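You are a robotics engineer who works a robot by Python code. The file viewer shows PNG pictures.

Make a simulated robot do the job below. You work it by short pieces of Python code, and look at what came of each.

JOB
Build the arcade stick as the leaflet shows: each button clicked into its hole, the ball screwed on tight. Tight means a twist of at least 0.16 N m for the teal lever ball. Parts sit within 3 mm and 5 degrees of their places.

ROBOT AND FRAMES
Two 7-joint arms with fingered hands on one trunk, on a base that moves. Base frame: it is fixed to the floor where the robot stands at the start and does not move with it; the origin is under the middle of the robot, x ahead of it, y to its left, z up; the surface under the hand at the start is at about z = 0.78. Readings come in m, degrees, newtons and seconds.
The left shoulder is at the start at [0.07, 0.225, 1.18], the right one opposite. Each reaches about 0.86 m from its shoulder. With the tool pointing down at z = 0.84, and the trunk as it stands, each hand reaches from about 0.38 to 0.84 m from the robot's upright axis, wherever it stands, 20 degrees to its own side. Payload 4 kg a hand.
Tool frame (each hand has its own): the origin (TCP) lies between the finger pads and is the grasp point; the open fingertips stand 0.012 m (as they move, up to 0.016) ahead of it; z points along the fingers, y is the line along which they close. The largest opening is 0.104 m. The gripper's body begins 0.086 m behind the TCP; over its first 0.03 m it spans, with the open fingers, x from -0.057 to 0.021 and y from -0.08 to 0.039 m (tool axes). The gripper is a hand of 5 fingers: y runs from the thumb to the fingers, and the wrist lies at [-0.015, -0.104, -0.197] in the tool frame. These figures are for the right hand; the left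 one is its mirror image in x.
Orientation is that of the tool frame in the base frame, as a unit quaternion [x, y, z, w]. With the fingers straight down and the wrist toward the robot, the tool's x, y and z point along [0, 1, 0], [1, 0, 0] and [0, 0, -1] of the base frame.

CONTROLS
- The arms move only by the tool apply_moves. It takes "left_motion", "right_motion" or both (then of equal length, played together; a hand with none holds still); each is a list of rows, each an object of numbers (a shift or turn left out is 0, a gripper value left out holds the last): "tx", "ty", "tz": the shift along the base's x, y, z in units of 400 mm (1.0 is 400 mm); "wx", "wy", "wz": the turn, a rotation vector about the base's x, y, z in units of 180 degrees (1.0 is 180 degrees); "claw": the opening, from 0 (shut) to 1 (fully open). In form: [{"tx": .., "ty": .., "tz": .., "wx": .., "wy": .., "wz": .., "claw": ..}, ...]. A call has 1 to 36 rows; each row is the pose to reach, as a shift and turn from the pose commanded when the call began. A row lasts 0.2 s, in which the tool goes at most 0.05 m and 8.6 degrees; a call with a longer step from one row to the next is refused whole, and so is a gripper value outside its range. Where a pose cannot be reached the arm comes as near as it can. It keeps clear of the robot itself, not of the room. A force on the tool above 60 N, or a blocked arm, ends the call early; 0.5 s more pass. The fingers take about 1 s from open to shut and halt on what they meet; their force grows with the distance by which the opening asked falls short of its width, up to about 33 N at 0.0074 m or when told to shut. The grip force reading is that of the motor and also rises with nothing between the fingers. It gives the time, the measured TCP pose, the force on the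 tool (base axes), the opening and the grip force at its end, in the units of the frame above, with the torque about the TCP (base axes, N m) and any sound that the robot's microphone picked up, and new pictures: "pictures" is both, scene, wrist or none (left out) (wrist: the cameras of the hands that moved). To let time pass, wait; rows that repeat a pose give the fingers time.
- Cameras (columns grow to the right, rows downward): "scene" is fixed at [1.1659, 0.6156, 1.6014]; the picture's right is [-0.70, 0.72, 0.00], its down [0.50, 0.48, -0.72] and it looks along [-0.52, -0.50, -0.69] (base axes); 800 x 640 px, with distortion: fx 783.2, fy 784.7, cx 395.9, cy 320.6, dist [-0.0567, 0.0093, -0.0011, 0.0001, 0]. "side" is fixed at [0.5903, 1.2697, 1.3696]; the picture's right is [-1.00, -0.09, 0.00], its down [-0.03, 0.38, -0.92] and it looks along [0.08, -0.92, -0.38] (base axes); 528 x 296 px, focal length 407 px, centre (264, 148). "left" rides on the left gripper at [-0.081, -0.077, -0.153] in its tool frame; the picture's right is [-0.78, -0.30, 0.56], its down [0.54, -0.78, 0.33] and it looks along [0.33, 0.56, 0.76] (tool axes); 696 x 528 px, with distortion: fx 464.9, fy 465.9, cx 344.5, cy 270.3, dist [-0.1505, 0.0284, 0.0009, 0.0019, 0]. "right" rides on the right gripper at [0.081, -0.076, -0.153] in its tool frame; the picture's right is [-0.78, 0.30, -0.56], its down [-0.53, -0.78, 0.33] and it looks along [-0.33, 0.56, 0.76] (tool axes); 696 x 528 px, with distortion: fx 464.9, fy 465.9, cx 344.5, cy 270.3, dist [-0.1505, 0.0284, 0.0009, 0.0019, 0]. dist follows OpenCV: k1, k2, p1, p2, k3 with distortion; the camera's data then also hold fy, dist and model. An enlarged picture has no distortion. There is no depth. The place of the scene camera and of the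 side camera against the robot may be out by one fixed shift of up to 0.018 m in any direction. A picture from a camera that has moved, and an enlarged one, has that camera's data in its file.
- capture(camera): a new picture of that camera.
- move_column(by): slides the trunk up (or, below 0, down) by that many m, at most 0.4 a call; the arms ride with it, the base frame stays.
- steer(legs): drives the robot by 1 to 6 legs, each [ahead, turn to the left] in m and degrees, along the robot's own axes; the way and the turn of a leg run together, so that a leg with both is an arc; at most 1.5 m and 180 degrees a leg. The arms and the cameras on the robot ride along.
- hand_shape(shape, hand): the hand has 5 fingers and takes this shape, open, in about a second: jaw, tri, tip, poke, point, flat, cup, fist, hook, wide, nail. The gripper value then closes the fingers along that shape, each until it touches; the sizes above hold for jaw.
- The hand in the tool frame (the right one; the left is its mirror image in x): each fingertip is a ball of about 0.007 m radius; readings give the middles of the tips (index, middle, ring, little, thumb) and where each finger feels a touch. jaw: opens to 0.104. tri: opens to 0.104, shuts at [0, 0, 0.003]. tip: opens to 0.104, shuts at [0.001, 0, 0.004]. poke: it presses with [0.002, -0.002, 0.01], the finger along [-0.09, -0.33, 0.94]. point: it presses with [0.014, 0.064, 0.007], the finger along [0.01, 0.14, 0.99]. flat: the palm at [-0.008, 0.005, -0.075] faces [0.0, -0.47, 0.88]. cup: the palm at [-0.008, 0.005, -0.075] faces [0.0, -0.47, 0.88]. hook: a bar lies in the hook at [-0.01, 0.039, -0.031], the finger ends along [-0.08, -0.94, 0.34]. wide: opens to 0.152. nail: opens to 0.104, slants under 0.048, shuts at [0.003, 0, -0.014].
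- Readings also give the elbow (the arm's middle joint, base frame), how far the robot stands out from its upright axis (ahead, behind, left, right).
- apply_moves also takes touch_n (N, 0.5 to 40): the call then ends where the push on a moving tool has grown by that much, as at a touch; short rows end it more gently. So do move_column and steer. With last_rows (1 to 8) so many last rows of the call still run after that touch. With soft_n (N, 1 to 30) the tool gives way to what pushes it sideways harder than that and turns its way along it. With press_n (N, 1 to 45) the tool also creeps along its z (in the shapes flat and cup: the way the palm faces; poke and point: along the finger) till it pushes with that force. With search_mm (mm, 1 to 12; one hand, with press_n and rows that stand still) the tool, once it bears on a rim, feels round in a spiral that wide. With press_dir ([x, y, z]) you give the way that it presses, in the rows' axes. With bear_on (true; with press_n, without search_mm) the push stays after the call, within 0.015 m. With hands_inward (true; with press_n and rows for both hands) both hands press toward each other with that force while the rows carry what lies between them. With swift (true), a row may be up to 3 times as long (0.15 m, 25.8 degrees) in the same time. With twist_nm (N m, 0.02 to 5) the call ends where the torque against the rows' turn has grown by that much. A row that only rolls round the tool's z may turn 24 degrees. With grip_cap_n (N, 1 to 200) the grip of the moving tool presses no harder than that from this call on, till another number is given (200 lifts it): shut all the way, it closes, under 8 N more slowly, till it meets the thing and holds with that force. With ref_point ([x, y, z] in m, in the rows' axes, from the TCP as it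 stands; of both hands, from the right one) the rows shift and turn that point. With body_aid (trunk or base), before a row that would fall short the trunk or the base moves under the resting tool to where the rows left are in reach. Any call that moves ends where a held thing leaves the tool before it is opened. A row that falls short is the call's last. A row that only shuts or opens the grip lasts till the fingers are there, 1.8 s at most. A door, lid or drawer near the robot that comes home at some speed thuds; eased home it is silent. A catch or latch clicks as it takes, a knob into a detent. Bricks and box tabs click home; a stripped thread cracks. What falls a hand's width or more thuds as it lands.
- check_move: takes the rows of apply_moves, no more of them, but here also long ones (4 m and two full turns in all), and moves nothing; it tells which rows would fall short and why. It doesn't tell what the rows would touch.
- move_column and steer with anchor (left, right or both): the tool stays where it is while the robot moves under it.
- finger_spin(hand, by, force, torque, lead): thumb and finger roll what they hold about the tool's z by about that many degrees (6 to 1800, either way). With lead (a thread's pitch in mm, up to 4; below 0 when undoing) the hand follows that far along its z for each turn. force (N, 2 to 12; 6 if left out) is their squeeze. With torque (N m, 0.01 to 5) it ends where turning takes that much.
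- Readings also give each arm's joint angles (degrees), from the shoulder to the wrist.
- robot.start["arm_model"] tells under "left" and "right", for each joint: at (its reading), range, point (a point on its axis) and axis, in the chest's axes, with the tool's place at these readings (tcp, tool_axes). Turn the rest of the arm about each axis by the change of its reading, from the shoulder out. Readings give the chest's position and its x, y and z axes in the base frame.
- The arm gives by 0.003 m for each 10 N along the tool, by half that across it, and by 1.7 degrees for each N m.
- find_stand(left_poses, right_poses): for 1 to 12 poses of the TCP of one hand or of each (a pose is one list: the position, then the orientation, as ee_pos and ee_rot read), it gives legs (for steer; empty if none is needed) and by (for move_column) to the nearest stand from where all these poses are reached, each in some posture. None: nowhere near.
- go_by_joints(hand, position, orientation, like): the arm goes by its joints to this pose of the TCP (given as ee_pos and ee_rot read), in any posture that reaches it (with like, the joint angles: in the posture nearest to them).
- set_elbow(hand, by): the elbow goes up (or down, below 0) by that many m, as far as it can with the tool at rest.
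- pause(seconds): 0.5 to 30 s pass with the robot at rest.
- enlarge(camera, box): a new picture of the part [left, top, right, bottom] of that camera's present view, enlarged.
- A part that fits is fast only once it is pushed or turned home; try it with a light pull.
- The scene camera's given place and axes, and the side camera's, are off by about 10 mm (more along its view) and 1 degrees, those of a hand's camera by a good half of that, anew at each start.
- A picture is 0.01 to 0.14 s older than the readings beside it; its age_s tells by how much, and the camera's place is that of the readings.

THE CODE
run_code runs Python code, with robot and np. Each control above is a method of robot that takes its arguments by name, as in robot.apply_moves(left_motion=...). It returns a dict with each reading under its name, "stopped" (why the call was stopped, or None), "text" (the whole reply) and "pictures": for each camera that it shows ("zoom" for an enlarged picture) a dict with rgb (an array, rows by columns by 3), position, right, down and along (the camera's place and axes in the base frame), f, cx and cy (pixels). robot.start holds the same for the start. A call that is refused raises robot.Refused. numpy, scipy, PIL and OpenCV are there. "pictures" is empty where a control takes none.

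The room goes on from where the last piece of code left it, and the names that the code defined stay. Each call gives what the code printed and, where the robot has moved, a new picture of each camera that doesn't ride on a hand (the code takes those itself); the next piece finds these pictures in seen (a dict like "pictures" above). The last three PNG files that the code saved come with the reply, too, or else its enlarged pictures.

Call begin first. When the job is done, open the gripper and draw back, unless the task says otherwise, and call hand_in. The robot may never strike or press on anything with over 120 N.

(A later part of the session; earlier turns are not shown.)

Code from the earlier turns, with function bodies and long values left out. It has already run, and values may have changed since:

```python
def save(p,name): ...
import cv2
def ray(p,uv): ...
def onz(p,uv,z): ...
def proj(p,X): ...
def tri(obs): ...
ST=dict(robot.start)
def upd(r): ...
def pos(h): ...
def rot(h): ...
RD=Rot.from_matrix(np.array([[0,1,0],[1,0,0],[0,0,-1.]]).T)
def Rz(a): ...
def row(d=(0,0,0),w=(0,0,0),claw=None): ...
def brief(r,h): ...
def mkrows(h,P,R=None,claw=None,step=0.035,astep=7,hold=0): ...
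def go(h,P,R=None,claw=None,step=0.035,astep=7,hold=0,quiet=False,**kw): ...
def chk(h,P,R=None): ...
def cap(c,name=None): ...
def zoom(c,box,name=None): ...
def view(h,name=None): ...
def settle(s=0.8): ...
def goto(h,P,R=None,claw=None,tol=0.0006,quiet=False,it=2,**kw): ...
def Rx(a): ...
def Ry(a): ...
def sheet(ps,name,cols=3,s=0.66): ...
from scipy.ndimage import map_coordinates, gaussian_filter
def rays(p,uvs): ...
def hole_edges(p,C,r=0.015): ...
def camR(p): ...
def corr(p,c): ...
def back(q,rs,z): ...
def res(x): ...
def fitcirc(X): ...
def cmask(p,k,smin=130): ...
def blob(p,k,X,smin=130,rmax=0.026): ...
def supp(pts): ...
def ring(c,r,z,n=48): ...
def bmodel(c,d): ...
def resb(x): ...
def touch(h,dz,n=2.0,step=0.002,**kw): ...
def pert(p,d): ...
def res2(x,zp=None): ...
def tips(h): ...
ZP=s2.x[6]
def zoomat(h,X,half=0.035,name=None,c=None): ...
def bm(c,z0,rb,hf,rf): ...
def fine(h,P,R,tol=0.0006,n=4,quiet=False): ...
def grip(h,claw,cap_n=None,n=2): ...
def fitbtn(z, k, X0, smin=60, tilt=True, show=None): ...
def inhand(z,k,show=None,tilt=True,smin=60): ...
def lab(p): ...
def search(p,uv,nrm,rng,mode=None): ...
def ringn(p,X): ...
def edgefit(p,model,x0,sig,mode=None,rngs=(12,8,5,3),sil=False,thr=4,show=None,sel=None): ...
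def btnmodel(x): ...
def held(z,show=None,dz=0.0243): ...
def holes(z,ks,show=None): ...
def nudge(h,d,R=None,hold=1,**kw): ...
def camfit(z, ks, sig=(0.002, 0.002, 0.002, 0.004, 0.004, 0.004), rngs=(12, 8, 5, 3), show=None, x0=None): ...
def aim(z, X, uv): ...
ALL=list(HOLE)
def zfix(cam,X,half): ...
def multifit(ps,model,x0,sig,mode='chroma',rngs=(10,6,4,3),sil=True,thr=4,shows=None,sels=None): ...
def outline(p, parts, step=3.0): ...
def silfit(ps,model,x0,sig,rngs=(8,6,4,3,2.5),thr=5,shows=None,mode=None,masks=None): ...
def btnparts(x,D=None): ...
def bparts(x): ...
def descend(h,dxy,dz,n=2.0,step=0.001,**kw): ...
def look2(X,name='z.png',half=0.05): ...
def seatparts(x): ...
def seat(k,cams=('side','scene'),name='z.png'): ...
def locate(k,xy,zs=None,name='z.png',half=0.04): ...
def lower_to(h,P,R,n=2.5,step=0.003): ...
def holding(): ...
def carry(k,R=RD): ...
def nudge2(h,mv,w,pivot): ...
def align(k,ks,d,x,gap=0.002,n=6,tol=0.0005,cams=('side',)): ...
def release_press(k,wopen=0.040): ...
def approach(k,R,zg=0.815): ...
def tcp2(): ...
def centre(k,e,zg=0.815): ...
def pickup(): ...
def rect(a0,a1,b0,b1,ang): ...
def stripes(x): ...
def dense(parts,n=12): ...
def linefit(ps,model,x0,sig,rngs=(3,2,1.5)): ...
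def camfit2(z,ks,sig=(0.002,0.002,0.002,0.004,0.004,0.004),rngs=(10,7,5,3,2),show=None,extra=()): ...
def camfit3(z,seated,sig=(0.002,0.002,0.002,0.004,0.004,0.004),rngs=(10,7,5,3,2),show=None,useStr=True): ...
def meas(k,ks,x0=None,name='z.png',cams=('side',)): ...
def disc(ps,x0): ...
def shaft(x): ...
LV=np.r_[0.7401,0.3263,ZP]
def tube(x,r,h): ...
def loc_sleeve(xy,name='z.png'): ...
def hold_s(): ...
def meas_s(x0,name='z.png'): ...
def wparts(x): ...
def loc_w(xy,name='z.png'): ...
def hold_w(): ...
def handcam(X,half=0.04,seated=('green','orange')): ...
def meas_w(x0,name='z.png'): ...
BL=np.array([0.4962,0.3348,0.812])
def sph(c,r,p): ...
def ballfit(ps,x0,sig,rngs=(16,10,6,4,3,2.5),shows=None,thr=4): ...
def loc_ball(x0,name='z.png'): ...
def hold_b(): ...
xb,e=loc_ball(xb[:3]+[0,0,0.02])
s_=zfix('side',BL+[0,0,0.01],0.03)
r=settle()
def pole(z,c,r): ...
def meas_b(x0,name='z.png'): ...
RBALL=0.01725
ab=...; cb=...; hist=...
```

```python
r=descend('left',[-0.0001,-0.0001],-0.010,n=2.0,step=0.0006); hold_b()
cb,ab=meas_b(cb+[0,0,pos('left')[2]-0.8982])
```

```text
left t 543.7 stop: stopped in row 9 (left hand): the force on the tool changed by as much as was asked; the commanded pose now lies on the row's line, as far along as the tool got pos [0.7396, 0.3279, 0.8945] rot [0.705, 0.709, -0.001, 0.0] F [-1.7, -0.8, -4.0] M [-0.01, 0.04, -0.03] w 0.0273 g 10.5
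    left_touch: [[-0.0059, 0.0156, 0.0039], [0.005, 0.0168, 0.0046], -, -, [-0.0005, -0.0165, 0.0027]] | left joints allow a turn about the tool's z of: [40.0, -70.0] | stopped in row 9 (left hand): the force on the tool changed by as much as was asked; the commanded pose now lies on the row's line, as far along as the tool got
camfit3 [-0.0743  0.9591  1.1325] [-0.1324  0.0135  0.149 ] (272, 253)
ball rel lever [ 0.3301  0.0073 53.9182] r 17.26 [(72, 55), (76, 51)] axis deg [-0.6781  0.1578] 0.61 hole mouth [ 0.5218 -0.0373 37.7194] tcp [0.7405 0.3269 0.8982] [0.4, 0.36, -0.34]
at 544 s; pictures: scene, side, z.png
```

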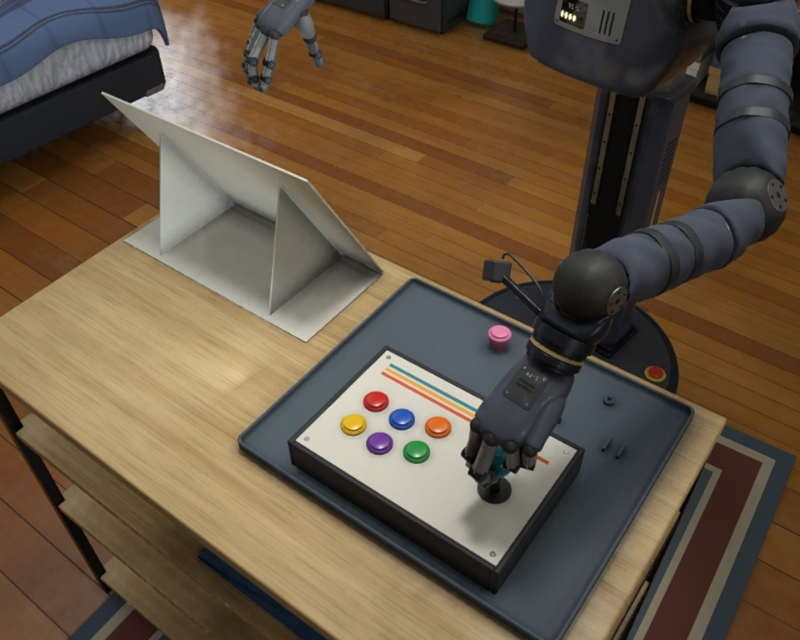

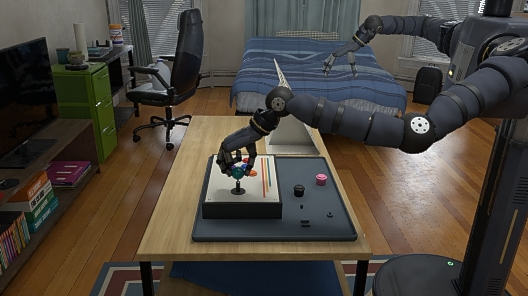

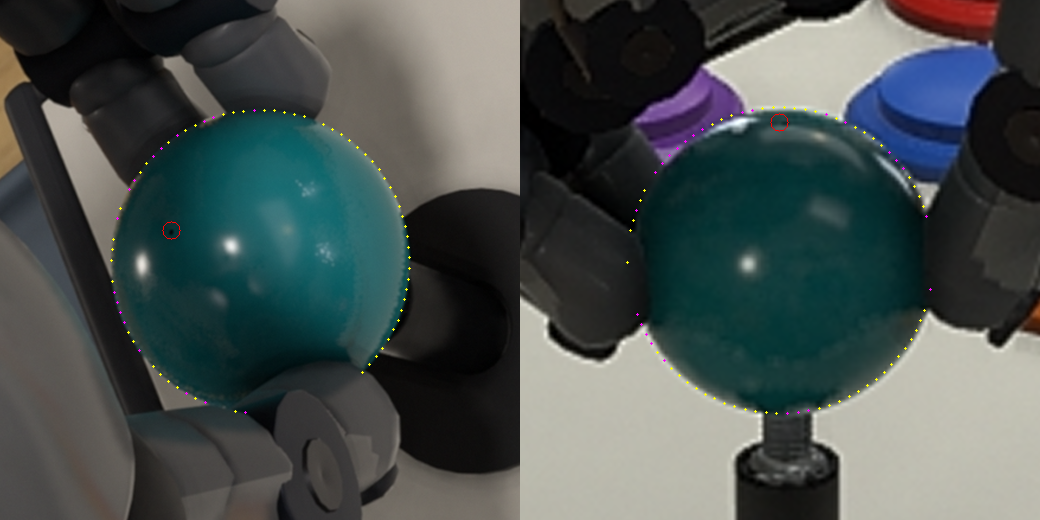

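```python
r=upd(robot.apply_moves(left_motion=[row()]*10,press_n=3)); brief(r,'left')
cb,ab=meas_b(cb+[0,0,pos('left')[2]-0.8982])
```

```text
left t 546.3 stop: None pos [0.7409, 0.3265, 0.8947] rot [0.705, 0.709, 0.001, 0.0] F [0.1, 0.4, 3.1] M [0.0, 0.05, 0.01] w 0.0277 g 10.0
    left_mean force: [0.25, 0.09, 1.86] | left_touch: [[-0.0065, 0.0161, 0.0036], [0.0057, 0.0159, 0.0044], -, -, [-0.0015, -0.0168, 0.0029]] | right_mean force: [0.19, 0.08, 0.14] | left joints allow a turn about the tool's z of: [40.0, -70.0]
camfit3 [1.1935 0.8038 0.3693] [-0.1336  0.0675  0.1171] (277, 258)
ball rel lever [ 0.3782 -0.1679 50.7581] r 17.27 [(78, 64), (72, 51)] axis deg [0.4344 0.1293] 0.58 hole mouth [ 0.2553 -0.2045 34.5586] tcp [0.7409 0.3265 0.8947] [0.25, 0.09, 1.86]
at 546 s; pictures: scene, side, z.png
```

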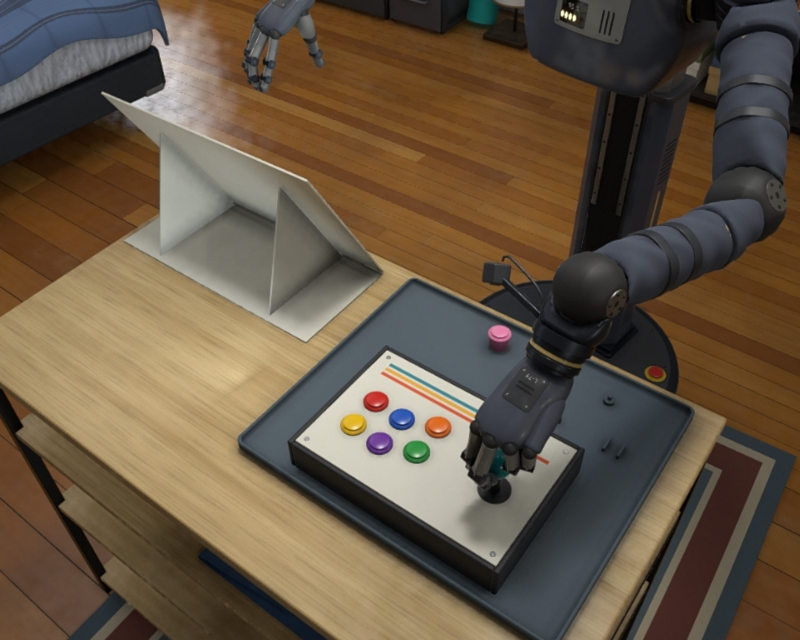

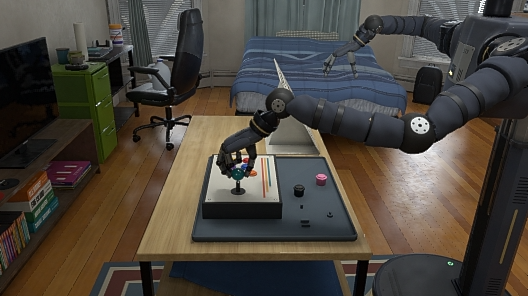

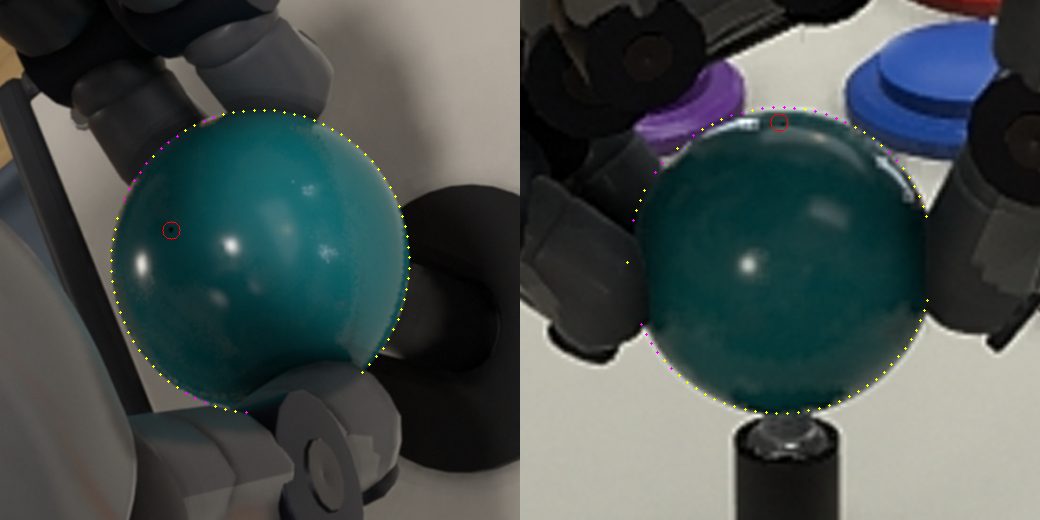

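```python
def yaw(): 
    v=rot('left').apply([0,1,0]); return np.degrees(np.arctan2(v[1],v[0]))
def turn(deg,step=6,dz=0,**kw):
    n=int(np.ceil(abs(deg)/step)); rows=[row((0,0,dz*(i+1)/n),(0,0,np.radians(deg)*(i+1)/n)) for i in range(n)]
    r=upd(robot.apply_moves(left_motion=rows,**kw)); brief(r,'left'); print('yaw',round(yaw(),1)); return r
r=turn(-32,step=4,press_n=3,twist_nm=0.12)
print(ST['left_joint angles'])
cb,ab=meas_b(cb)
```

```text
left t 548.4 stop: None pos [0.741, 0.3272, 0.8955] rot [0.874, 0.487, -0.001, 0.0] F [0.6, 1.8, 2.3] M [0.01, 0.0, 0.03] w 0.0273 g 10.1
    left_touch: [[-0.0064, 0.0156, 0.004], [0.0075, 0.0165, 0.0036], -, -, [-0.0016, -0.017, 0.0035]] | left joints allow a turn about the tool's z of: [10.0, -110.0]
yaw -31.7
[65.5, 25.9, -31.5, 36.4, 61.9, -66.5, -39.6]
camfit3 [ 0.402   1.9287 -0.4582] [-0.014  -0.0803  0.1369] (278, 263)
ball rel lever [-0.0625 -0.0645 50.7802] r 17.15 [(75, 59), (70, 60)] axis deg [1.1641 0.5516] 0.63 hole mouth [-0.3917 -0.2205 34.5843] tcp [0.741  0.3272 0.8955] [0.25, 0.09, 1.86]
at 548 s; pictures: scene, side, z.png
```

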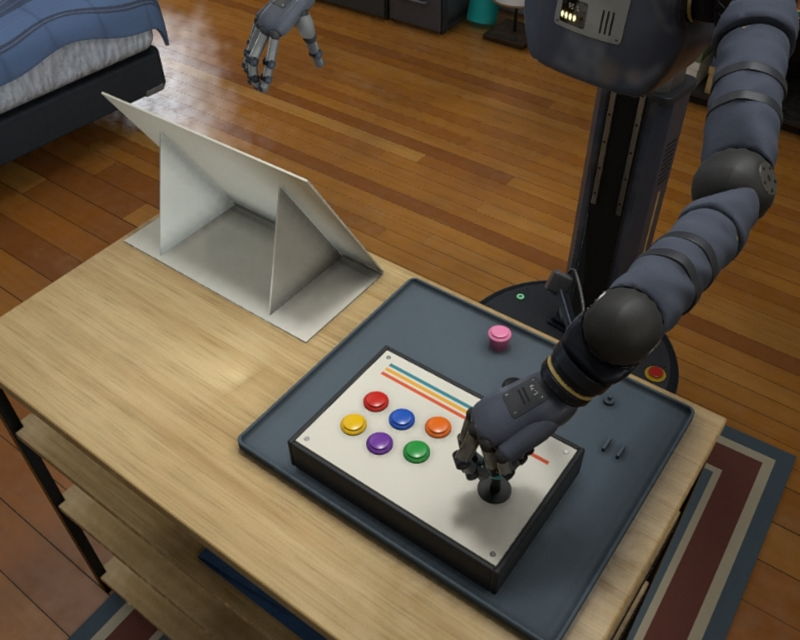

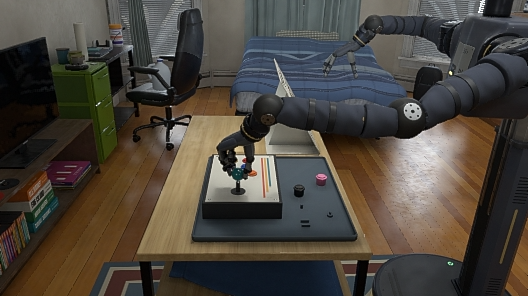

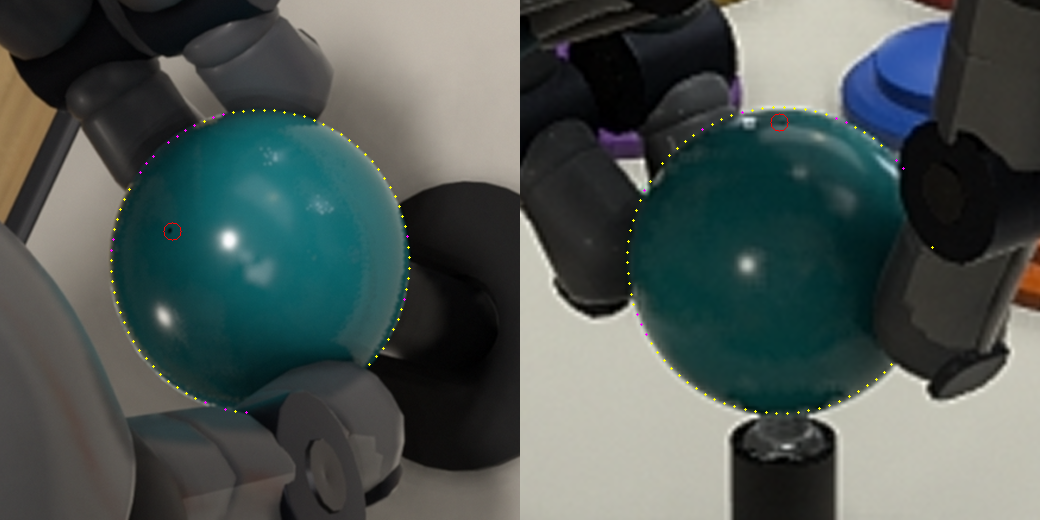

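```python
def sideball(z0):
    s_=zfix('side',LV+[0,0,0.04],0.03); sh=[]
    x,info=ballfit([s_],np.r_[LV[:2],z0,RBALL],[0.001,0.00005,0.002,0.0001],shows=sh,rngs=(6,4,3,2)); sheet(sh,'z.png',cols=1,s=1)
    print('side ball',(x[:3]-LV)*1000,info); return x[2]
TXY=LV[:2]+[0.0005,0.0004]
def regrip(zb,y0=55,capn=8):
    r=upd(robot.apply_moves(left_motion=[row((0,0,0.0007),claw=0.046/0.104)]*2))
    go('left',[TXY[0],TXY[1],zb+0.0018],Rz(y0)*RD,astep=8,quiet=True); settle(0.5)
    e=np.r_[TXY,zb+0.0018]-tcp2()
    if np.linalg.norm(e)>0.001: nudge('left',e*0.8)
    r=upd(robot.apply_moves(left_motion=[row(claw=0)]*3,grip_cap_n=capn)); print('regrip',pos('left'),r['left_width'],r['left_grip_force'],r.get('left_mean force'),r.get('left_touch')); hold_b()
zb=cb[2]
regrip(zb)
r=turn(-85,step=6,press_n=3,twist_nm=0.12)
zb=sideball(zb)
```

```text
regrip [0.7407 0.3273 0.894 ] 0.0288 8.1 [-0.02, 0.26, 0.04] [[-0.0061, 0.0157, 0.0037], [0.0052, 0.0165, 0.0039], None, None, [0.0001, -0.0165, 0.0036]]
left t 558.7 stop: None pos [0.7397, 0.3273, 0.8942] rot [0.865, 0.501, 0.0, 0.003] F [-0.7, 0.3, 2.4] M [0.03, 0.0, 0.03] w 0.0289 g 8.1
    left_touch: [[-0.0061, 0.0153, 0.0039], [0.0061, 0.0157, 0.0038], -, -, [-0.0001, -0.0175, 0.0038]] | left joints allow a turn about the tool's z of: [10.0, -100.0]
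yaw -29.8
side ball [-0.3401 -0.0003 50.4536] [(65, 59)]
at 559 s; pictures: scene, side, z.png
```

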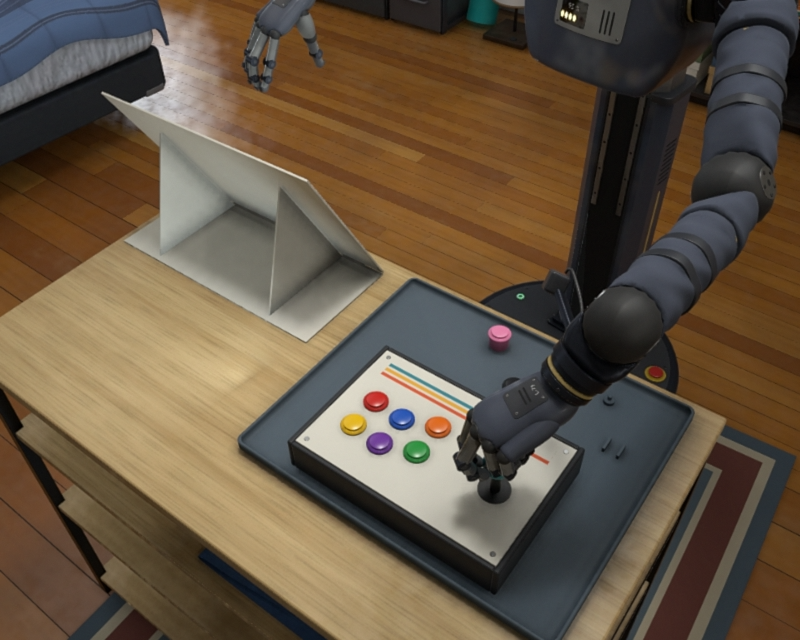

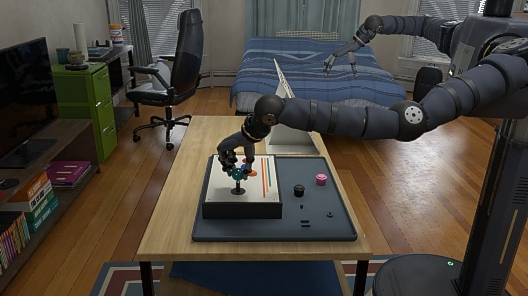

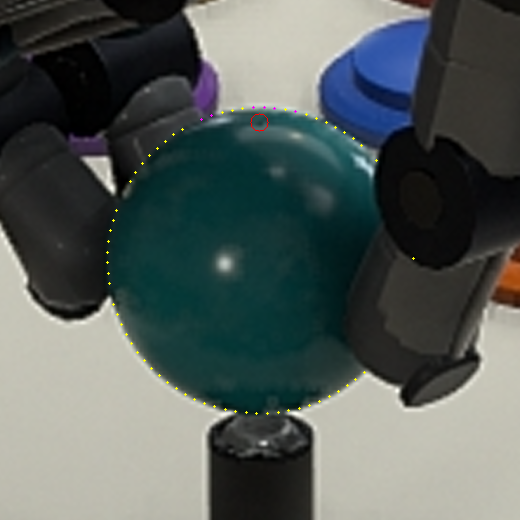

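```python
def mz(n=6):
    v=[]
    for i in range(n):
        r=upd(robot.apply_moves(left_motion=[row()])); v.append(r['left_moment'])
    return np.mean(v,0)
tot=117
def strokes(n):
    global zb,tot
    for i in range(n):
        regrip(zb,capn=12); y0=yaw()
        rows=[row((0,0,0),(0,0,np.radians(-85)*(j+1)/15)) for j in range(15)]
        r=upd(robot.apply_moves(left_motion=rows,press_n=2.5,twist_nm=0.10)); tot+=y0-yaw()
        print('  stroke end yaw',round(yaw(),1),'total',round(tot),'M',r['left_moment'],'F',r['left_wrist_force'],r['stopped'],[l for l in r['text'].split('\n') if 'heard' in l])
        zb=sideball(zb)
        if r['stopped'] or abs(r['left_moment'][2])>0.09: return True
    return False
strokes(7)
```

```text
regrip [0.7411 0.3278 0.8943] 0.0285 9.8 [0.07, 0.18, 0.18] [[-0.0061, 0.0146, 0.0037], [0.0067, 0.017, 0.0039], None, None, [0.0003, -0.0162, 0.0033]]
  stroke end yaw -30.1 total 202 M [-0.01, 0.02, 0.04] F [0.1, 1.1, 2.2] None []
side ball [-0.322  -0.0003 50.2341] [(69, 61)]
regrip [0.7404 0.327  0.8932] 0.0273 8.8 [0.32, 0.11, 0.24] [[-0.0069, 0.0146, 0.0036], [0.0084, 0.0158, 0.0035], None, None, [0.0004, -0.0159, 0.0039]]
  stroke end yaw -30.3 total 287 M [0.01, -0.02, -0.01] F [-1.8, 0.2, 2.4] None []
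side ball [-0.2984 -0.0003 49.9905] [(65, 60)]
regrip [0.7407 0.3277 0.894 ] 0.0289 12.4 [0.04, 0.03, 0.02] [[-0.0073, 0.0161, 0.0037], [0.0068, 0.0165, 0.004], None, None, [-0.0004, -0.0162, 0.0031]]
  stroke end yaw -30.0 total 372 M [0.02, 0.03, 0.02] F [-2.8, 0.9, 3.6] None []
side ball [-0.3143 -0.0003 49.7657] [(64, 59)]
regrip [0.7411 0.325  0.8933] 0.0283 8.4 [0.24, 0.23, 0.21] [[-0.0057, 0.0153, 0.0039], [0.0067, 0.0167, 0.0039], None, None, [-0.001, -0.0163, 0.0034]]
  stroke end yaw -30.3 total 457 M [0.01, 0.04, 0.0] F [-3.8, -0.1, 2.9] None []
side ball [-0.2215 -0.0003 49.5506] [(66, 57)]
regrip [0.7418 0.3278 0.8945] 0.0264 8.2 [0.21, 0.37, 0.23] [[-0.0069, 0.015, 0.0041], [0.0055, 0.0162, 0.004], None, None, [0.0, -0.016, 0.0028]]
  stroke end yaw -30.3 total 542 M [0.04, -0.02, 0.04] F [2.3, 2.7, 3.1] None []
side ball [-0.2931 -0.0004 49.3164] [(66, 59)]
regrip [0.7391 0.3268 0.8931] 0.0275 12.0 [0.31, 0.48, 0.06] [[-0.0076, 0.0156, 0.0037], [0.0078, 0.0174, 0.0037], None, None, [0.0005, -0.0147, 0.0026]]
  stroke end yaw -30.3 total 627 M [0.01, 0.01, 0.04] F [-1.1, 3.0, 3.1] None []
side ball [-0.245  -0.0004 49.1046] [(65, 60)]
regrip [0.7401 0.3266 0.8924] 0.0266 9.0 [0.42, 0.16, 0.12] [[-0.0076, 0.0162, 0.0045], [0.0062, 0.0167, 0.0039], None, None, [0.0008, -0.0162, 0.0032]]
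  stroke end yaw -30.2 total 712 M [0.06, 0.06, 0.08] F [-2.8, 1.8, 2.2] None []
side ball [-0.2196 -0.0004 48.8819] [(65, 62)]
at 636 s; pictures: scene, side, z.png
```

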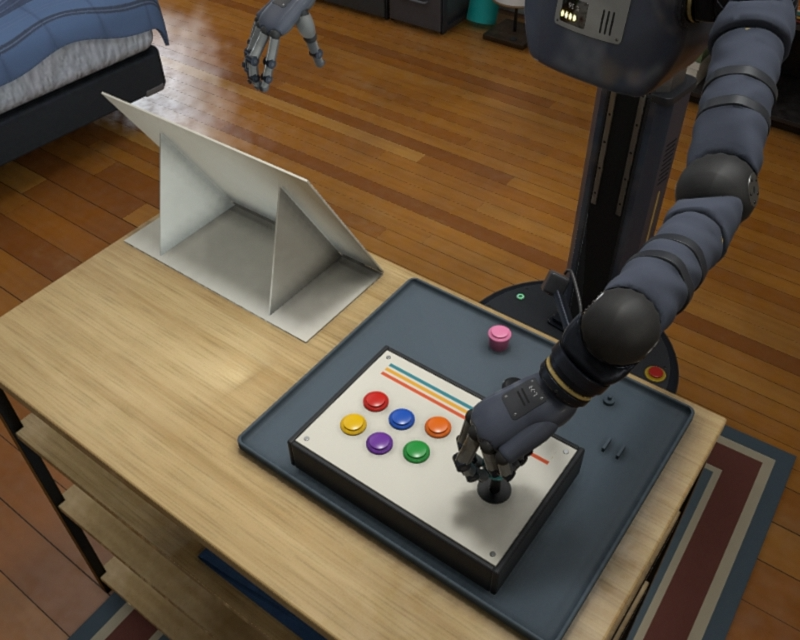

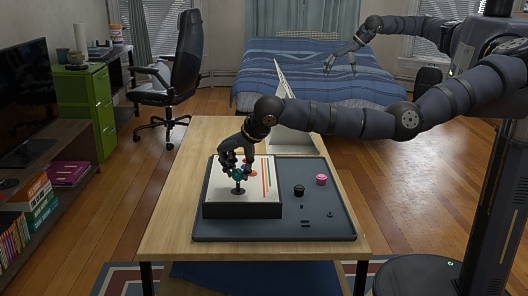

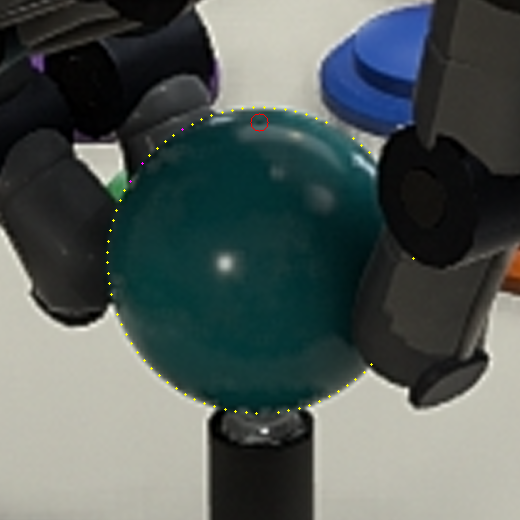

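```python
print(mz())
print(strokes(8))
```

```text
[0.0433 0.015  0.035 ]
regrip [0.7423 0.3268 0.8922] 0.0272 12.3 [0.16, 0.01, -0.1] [[-0.0062, 0.0162, 0.0039], [0.0082, 0.0163, 0.004], None, None, [0.0012, -0.017, 0.0032]]
  stroke end yaw -29.7 total 797 M [0.01, 0.03, 0.01] F [-5.1, -0.5, 3.5] None []
side ball [-0.1385 -0.0003 48.677 ] [(68, 64)]
regrip [0.7414 0.3284 0.8939] 0.0257 11.8 [0.75, 1.07, -0.01] [[-0.0052, 0.0146, 0.0041], [0.007, 0.0151, 0.0043], None, None, [0.0005, -0.0178, 0.0026]]
  stroke end yaw -30.7 total 882 M [0.01, -0.01, 0.01] F [1.1, 0.9, 3.6] None []
side ball [-0.133  -0.0004 48.3816] [(70, 65)]
regrip [0.7394 0.3281 0.8918] 0.0253 11.7 [0.11, 0.63, 0.14] [[-0.0069, 0.0163, 0.0041], [0.0071, 0.0156, 0.0044], None, None, [-0.0003, -0.0159, 0.003]]
  stroke end yaw -29.9 total 968 M [0.02, 0.02, -0.01] F [-0.3, 1.7, 3.5] None []
side ball [-0.2374 -0.0004 48.2272] [(63, 56)]
regrip [0.74   0.3269 0.8931] 0.028 9.8 [0.69, 0.94, -0.02] [[-0.0075, 0.0148, 0.0041], [0.0065, 0.0159, 0.0043], None, None, [0.0012, -0.016, 0.0031]]
  stroke end yaw -30.4 total 1053 M [0.01, 0.0, 0.02] F [1.5, 0.9, 2.5] None []
side ball [-0.2149 -0.0004 47.9317] [(68, 63)]
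regrip [0.7417 0.3263 0.8912] 0.0291 8.2 [0.77, 0.79, 0.49] [[-0.0067, 0.0151, 0.0047], [0.0074, 0.0162, 0.0043], None, None, [0.0012, -0.0166, 0.0028]]
  stroke end yaw -30.2 total 1138 M [-0.04, 0.02, 0.05] F [-4.1, -0.3, 2.2] None []
side ball [-0.152  -0.0004 47.7309] [(72, 68)]
regrip [0.7385 0.3273 0.8915] 0.0279 9.0 [0.51, 0.72, 0.21] [[-0.007, 0.0166, 0.0037], [0.0086, 0.0167, 0.0038], None, None, [0.0004, -0.016, 0.003]]
  stroke end yaw -29.8 total 1223 M [0.02, 0.04, 0.06] F [0.8, 3.8, 2.5] None []
side ball [-0.1638 -0.0003 47.5111] [(65, 60)]
regrip [0.7398 0.3278 0.8913] 0.0277 12.9 [-0.34, 0.05, 0.13] [[-0.0057, 0.0164, 0.0039], [0.0072, 0.0156, 0.004], None, None, [-0.002, -0.0157, 0.0033]]
  stroke end yaw -30.0 total 1308 M [0.02, 0.02, 0.02] F [-0.8, 1.8, 2.7] None []
side ball [-0.1304 -0.0004 47.2631] [(67, 62)]
regrip [0.7398 0.3267 0.8917] 0.0282 8.3 [0.02, 0.12, -0.09] [[-0.0058, 0.0167, 0.0036], [0.0069, 0.0155, 0.0036], None, None, [0.0, -0.0169, 0.0025]]
  stroke end yaw -30.0 total 1392 M [0.04, -0.01, 0.05] F [1.2, 3.9, 3.0] None []
side ball [-0.1806 -0.0004 47.0722] [(65, 63)]
False
at 727 s; pictures: scene, side, z.png
```

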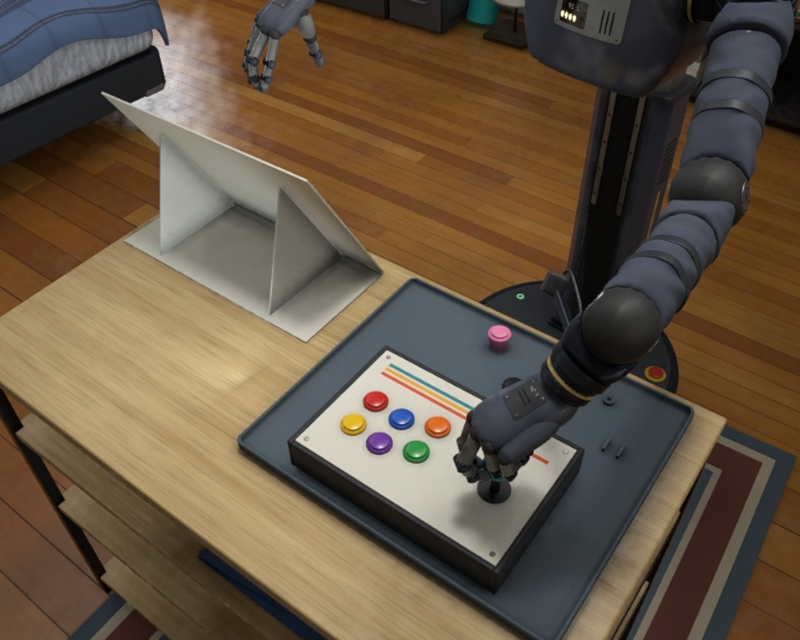

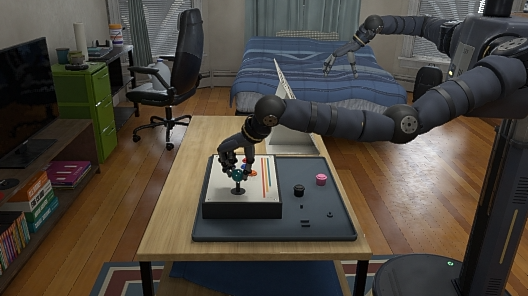

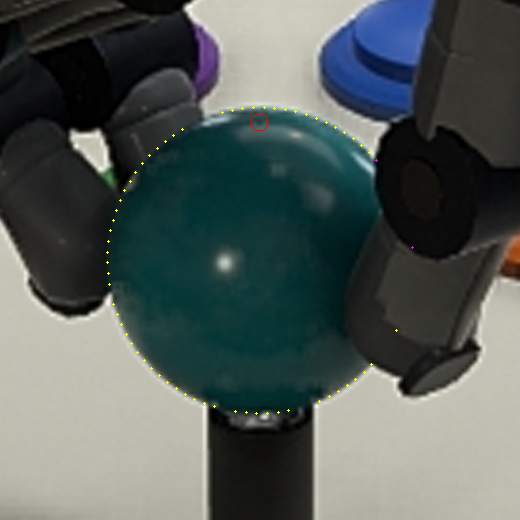

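```python
print(strokes(8)); print(mz())
```

```text
regrip [0.7409 0.3278 0.8917] 0.0275 8.5 [0.35, 0.65, -0.12] [[-0.006, 0.0141, 0.0036], [0.0076, 0.0162, 0.004], None, None, [0.0001, -0.0164, 0.0031]]
  stroke end yaw -30.0 total 1477 M [0.02, 0.02, 0.08] F [-1.8, 1.1, 2.3] None []
side ball [-0.1271 -0.0003 46.8517] [(72, 71)]
regrip [0.7416 0.3279 0.89  ] 0.0266 12.0 [0.33, 0.35, -0.2] [[-0.008, 0.0145, 0.0041], [0.0086, 0.0161, 0.0033], None, None, [0.001, -0.017, 0.0035]]
  stroke end yaw -30.0 total 1562 M [-0.01, 0.0, 0.04] F [-2.0, -0.4, 2.9] None []
side ball [-0.1294 -0.0003 46.6047] [(69, 65)]
regrip [0.7414 0.3271 0.8901] 0.026 11.6 [0.54, 0.62, 0.41] [[-0.007, 0.0159, 0.0041], [0.007, 0.0155, 0.0042], None, None, [-0.0005, -0.0152, 0.0026]]
  stroke end yaw -30.3 total 1647 M [0.04, 0.02, 0.05] F [-1.2, -0.5, 1.4] None []
side ball [-0.069  -0.0003 46.4072] [(68, 66)]
regrip [0.7406 0.3279 0.8884] 0.0269 7.6 [0.75, 0.66, 0.12] [[-0.0059, 0.0153, 0.0053], [0.006, 0.0163, 0.0035], None, None, [0.0, -0.017, 0.0026]]
  stroke end yaw -30.3 total 1732 M [0.03, -0.01, 0.05] F [-1.8, -1.8, 2.4] None []
side ball [-0.1381 -0.0003 46.1923] [(59, 53)]
regrip [0.7403 0.3268 0.8903] 0.0276 8.2 [0.6, 0.38, 0.19] [[-0.0061, 0.0155, 0.004], [0.007, 0.016, 0.004], None, None, [-0.0002, -0.017, 0.0027]]
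  stroke end yaw -30.2 total 1817 M [0.0, -0.04, 0.08] F [1.1, 2.0, 3.0] None []
side ball [-0.1229 -0.0003 45.9504] [(60, 53)]
regrip [0.7418 0.3275 0.8901] 0.0294 8.3 [0.66, 0.51, -0.02] [[-0.0071, 0.0149, 0.0037], [0.0074, 0.0163, 0.0038], None, None, [-0.0003, -0.0169, 0.0025]]
  stroke end yaw 44.1 total 1828 M [0.04, 0.0, 0.1] F [-0.1, 0.8, -4.0] stopped in row 3 (left hand): the torque grew by the amount asked; the commanded pose is now the measured one []
side ball [-0.1506 -0.0004 46.0162] [(58, 42)]
True
[0.0017 0.0067 0.1   ]
at 793 s; pictures: scene, side, z.png
```

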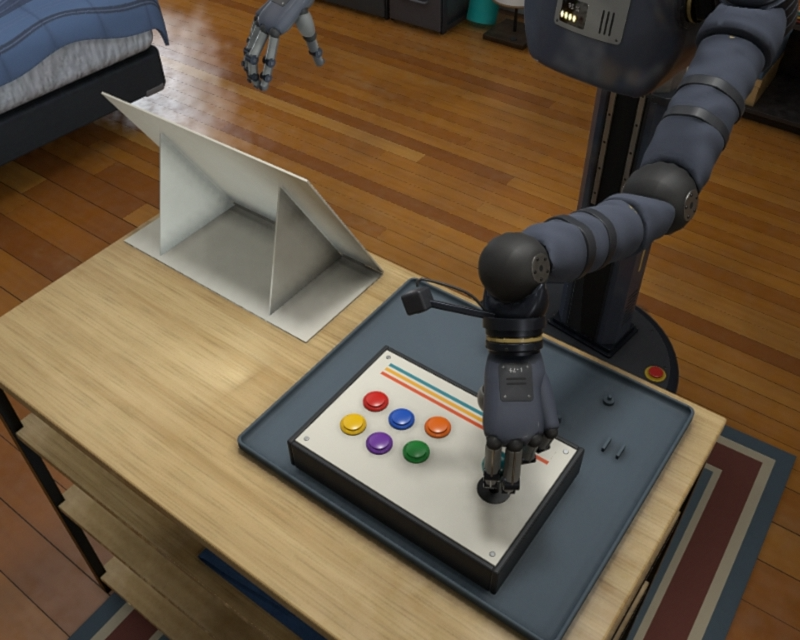

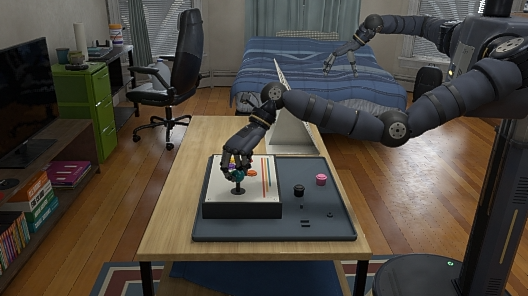

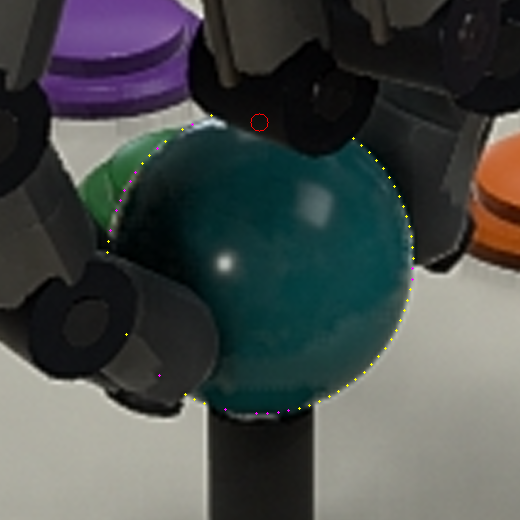

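```python
r=upd(robot.apply_moves(left_motion=[row((0,0,-0.001),claw=0)]*3,grip_cap_n=22)); brief(r,'left')
print('start',mz(8),yaw())
for i in range(14):
    r=upd(robot.apply_moves(left_motion=[row(w=(0,0,np.radians(-1.5))),row(w=(0,0,np.radians(-3)))],twist_nm=0.15))
    m=mz(6); print(i,'yaw',round(yaw(),1),'M',m,'F',ST['left_wrist_force'],'g',ST['left_grip_force'],r['stopped'],[l for l in r['text'].split('\n') if 'heard' in l])
    if m[2]>0.20 or r['stopped']: break
print(mz(16))
```

```text
left t 794.3 stop: None pos [0.7416, 0.3273, 0.8897] rot [0.388, 0.922, 0.004, -0.001] F [-1.1, -0.3, -2.1] M [0.0, -0.04, 0.14] w 0.0239 g 22.1
    left_mean force: [-1.14, -0.42, -2.99] | left_touch: [[-0.0077, 0.0141, 0.0041], [0.0074, 0.0153, 0.0034], -, -, [0.0007, -0.0176, 0.0028]] | right_mean force: [0.06, 0.23, 0.43] | left joints allow a turn about the tool's z of: [80.0, -30.0]
start [ 0.0037 -0.0013  0.15  ] 44.35398431550574
0 yaw 41.5 M [-0.0017 -0.0067  0.155 ] F [-0.3, -0.5, 1.4] g 22.0 None []
1 yaw 38.4 M [ 0.0033 -0.0067  0.1883] F [-0.8, -0.4, -0.5] g 22.1 None []
2 yaw 35.7 M [ 0.0117 -0.0167  0.2183] F [1.1, -1.8, -0.4] g 22.3 None []
[ 0.0181 -0.0338  0.2306]
at 810 s; pictures: scene, side
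```

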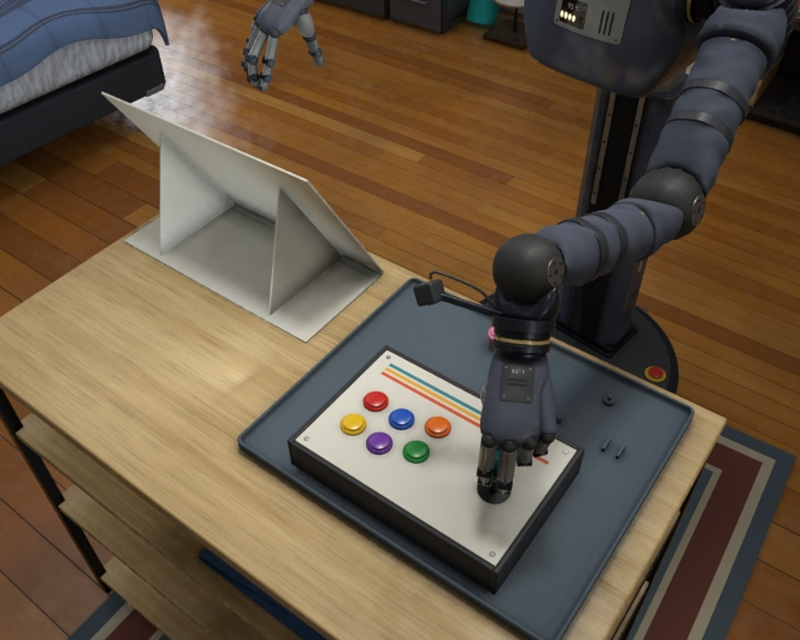

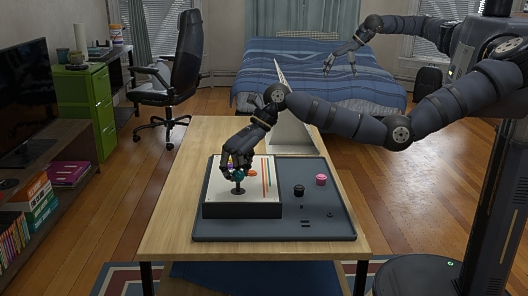

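```python
r=upd(robot.apply_moves(left_motion=[row(claw=0.055/0.104)]*2)); brief(r,'left')
print('zero',mz(12))
go('left',pos('left')+[0,0,0.07],None,step=0.015,quiet=True)
goto('left',[0.68,0.37,0.965],RD,claw=1.0,it=0)
p=cap('left','l.png')
s_=zfix('side',LV+[0,0,0.03],0.03); c_=zfix('scene',LV+[0,0,0.03],0.03); z=zoomat('left',LV+[0,0,0.03],0.045)
sheet([z,cv2.resize(s_['rgb'],None,fx=1.3,fy=1.3),cv2.resize(c_['rgb'],None,fx=0.82,fy=0.82)],'z2.png',cols=3,s=0.9)
```

```text
left t 811.4 stop: None pos [0.7401, 0.3278, 0.8909] rot [0.458, 0.889, 0.003, -0.001] F [0.3, -0.7, -0.1] M [0.0, 0.0, 0.02] w 0.0554 g 0.1
    left_mean force: [0.36, -0.8, -0.65] | right_mean force: [-0.2, -0.08, -0.04] | left joints allow a turn about the tool's z of: [70.0, -40.0]
zero [-0.0017  0.0025 -0.0025]
left at [0.6803 0.371  0.9621] err mm [ 0.3  1.  -2.9] ang 0.27 w 0.1037 g 0.0 F [0.0, 0.06, 0.16]
at 819 s; pictures: scene, side, l.png, z2.png
```

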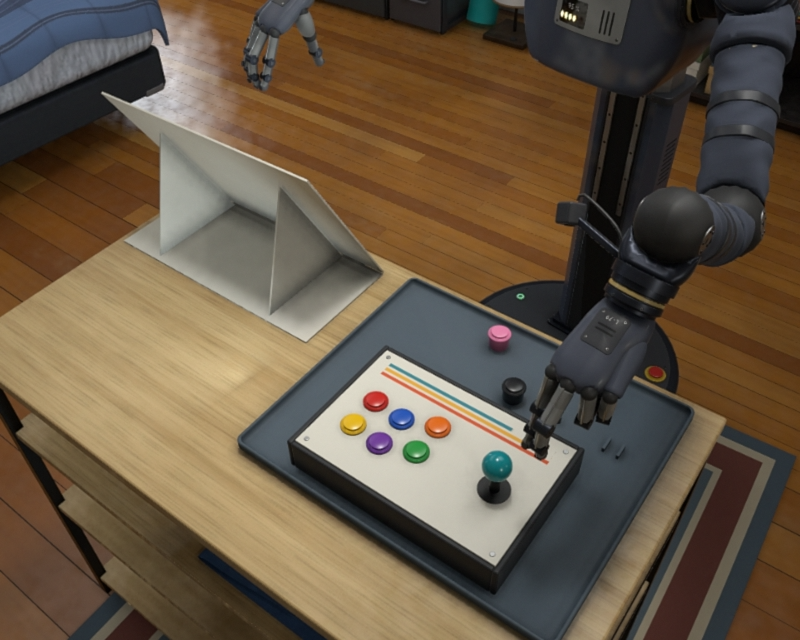

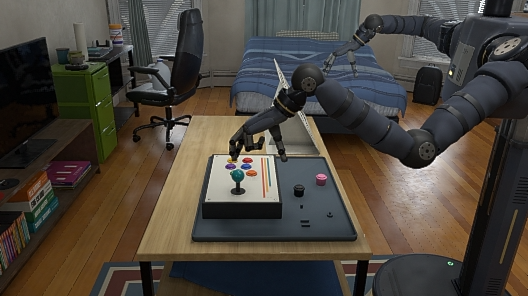

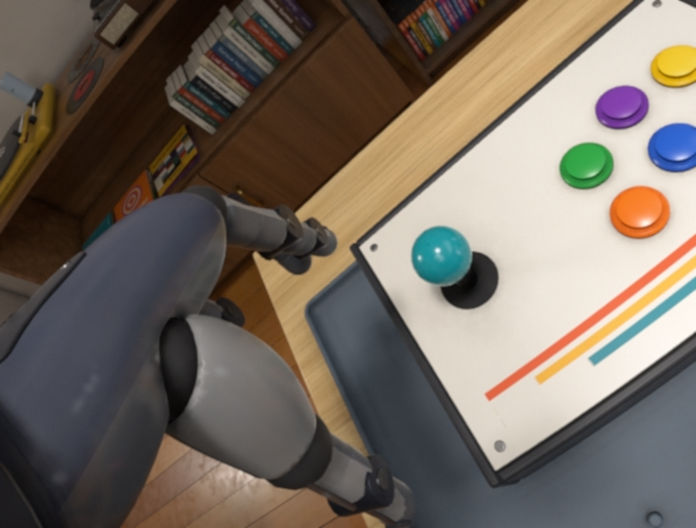

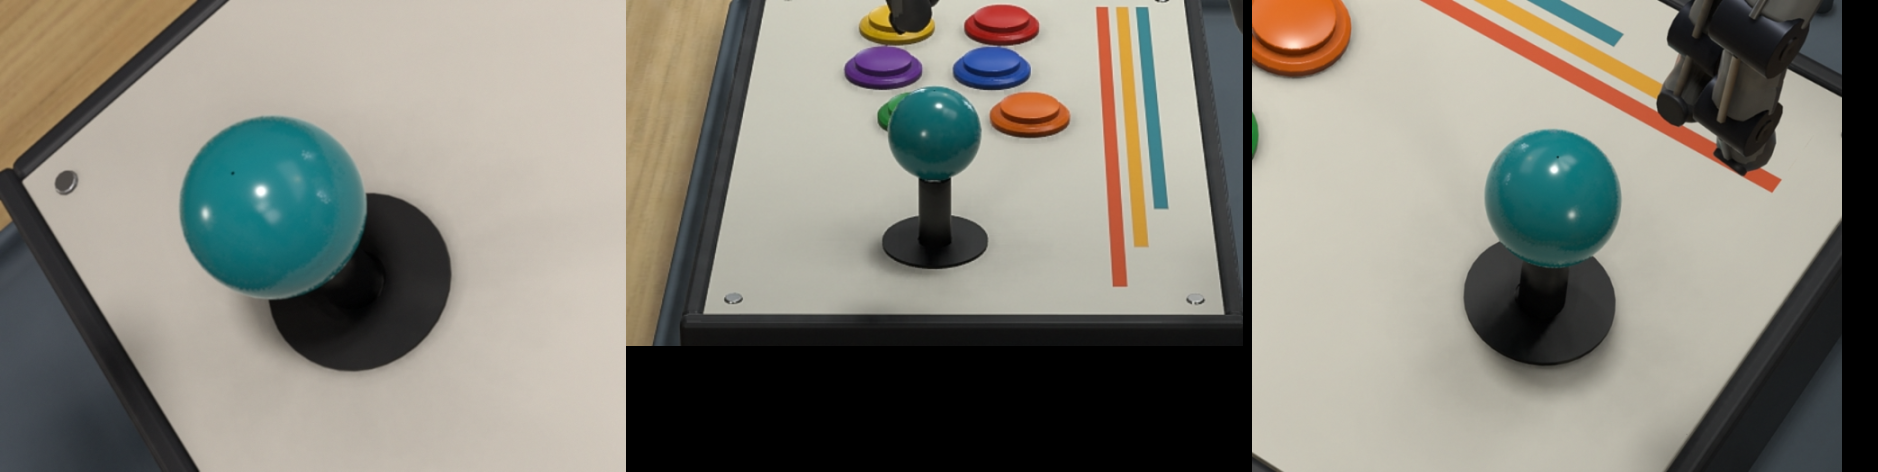

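```python
go('left',[0.50,0.43,1.04],RD,quiet=True); upd(robot.hand_shape(shape='jaw',hand='left')); r=settle(1.0)
for k in ALL: seat(k,('scene',),'tmp.png')
sideball(zb)
s_=zfix('side',LV+[0,0,0.02],0.03)
x,info=silfit([s_,zfix('scene',LV,0.03)],wparts,np.r_[LV,0,0],[0.002,0.002,0.002,0.05,0.05],rngs=(8,5,3,2)); print('washer',(x[:3]-LV)*1000,np.degrees(x[3:]),info)
zoom('scene',[230,270,710,640],'z1.png'); zoom('side',[190,140,360,245],'z2.png'); print(pos('left'),pos('right'))
```

```text
green offset from flush mm [-0.1857 -0.51   -0.3553] [(139, 131)]
purple offset from flush mm [-0.3941 -0.863  -0.7077] [(153, 142)]
yellow offset from flush mm [ 0.1123 -0.3203  0.2772] [(136, 120)]
orange offset from flush mm [-0.2299 -0.7133 -1.096 ] [(141, 131)]
blue offset from flush mm [-0.438  -0.9091 -1.0869] [(146, 143)]
red offset from flush mm [-0.3443 -0.7427 -0.773 ] [(149, 146)]
side ball [-0.0931 -0.0006 45.902 ] [(80, 70)]
washer [ 0.0515 -0.2215  0.1435] [ 0.1228 -0.7505] [(66, 56), (158, 158)]
[0.5035 0.4278 1.0396] [ 0.433  -0.3615  1.0098]
at 823 s; pictures: scene, side, z.png, z1.png, z2.png
```

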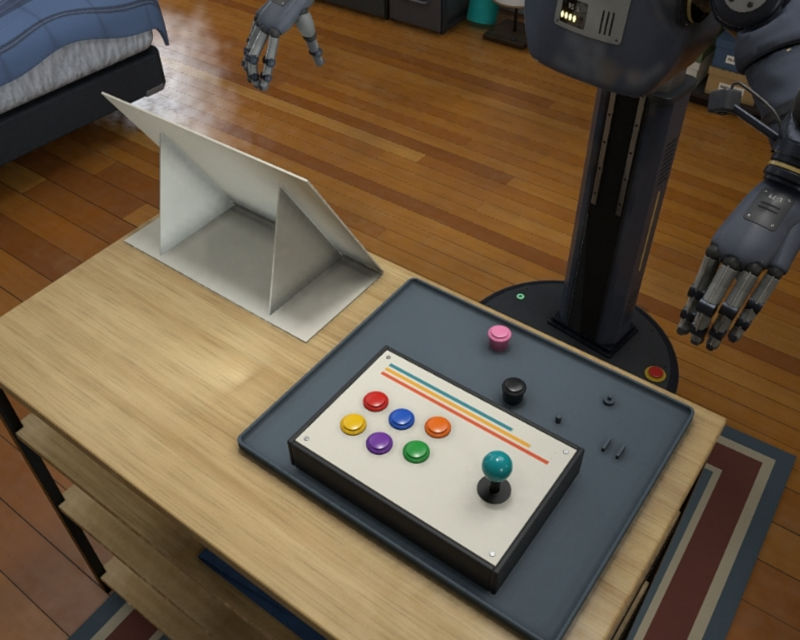

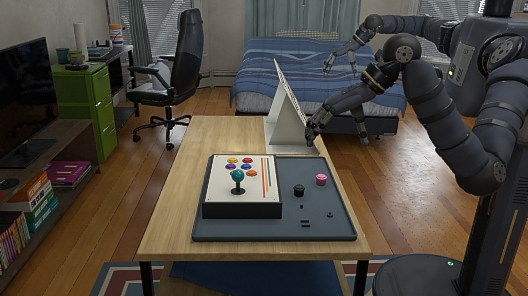

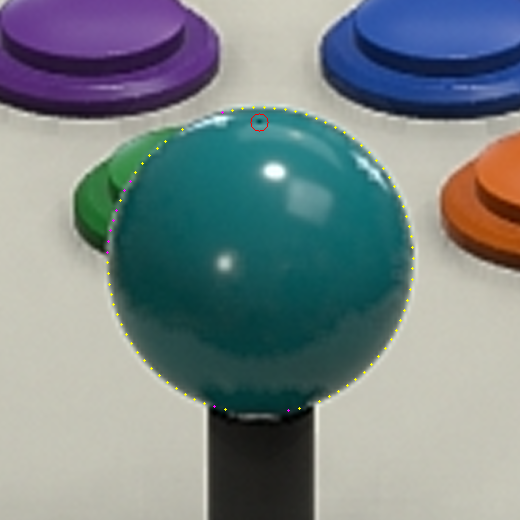

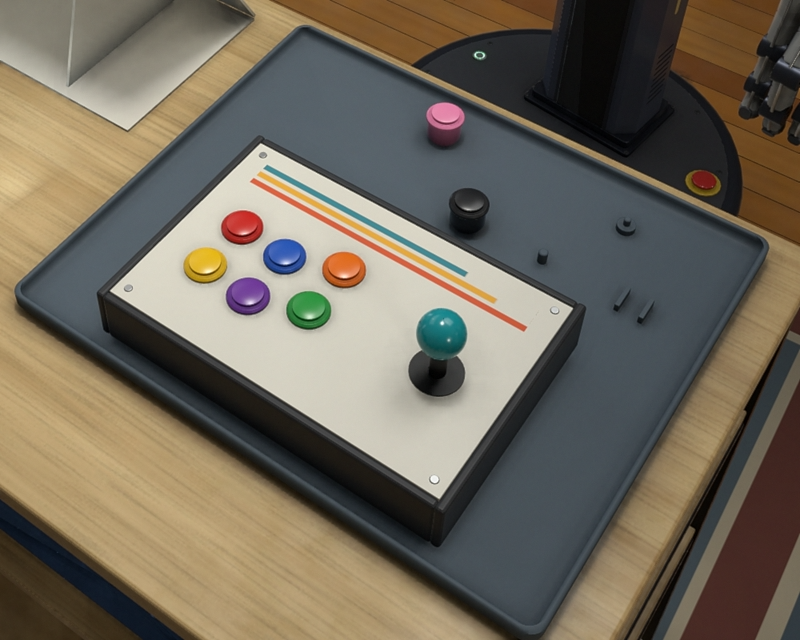

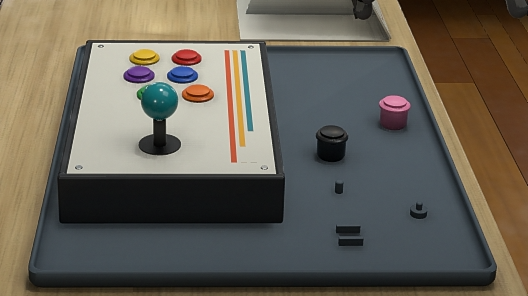

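Request:
hand_in()

```text
Handed in.
```

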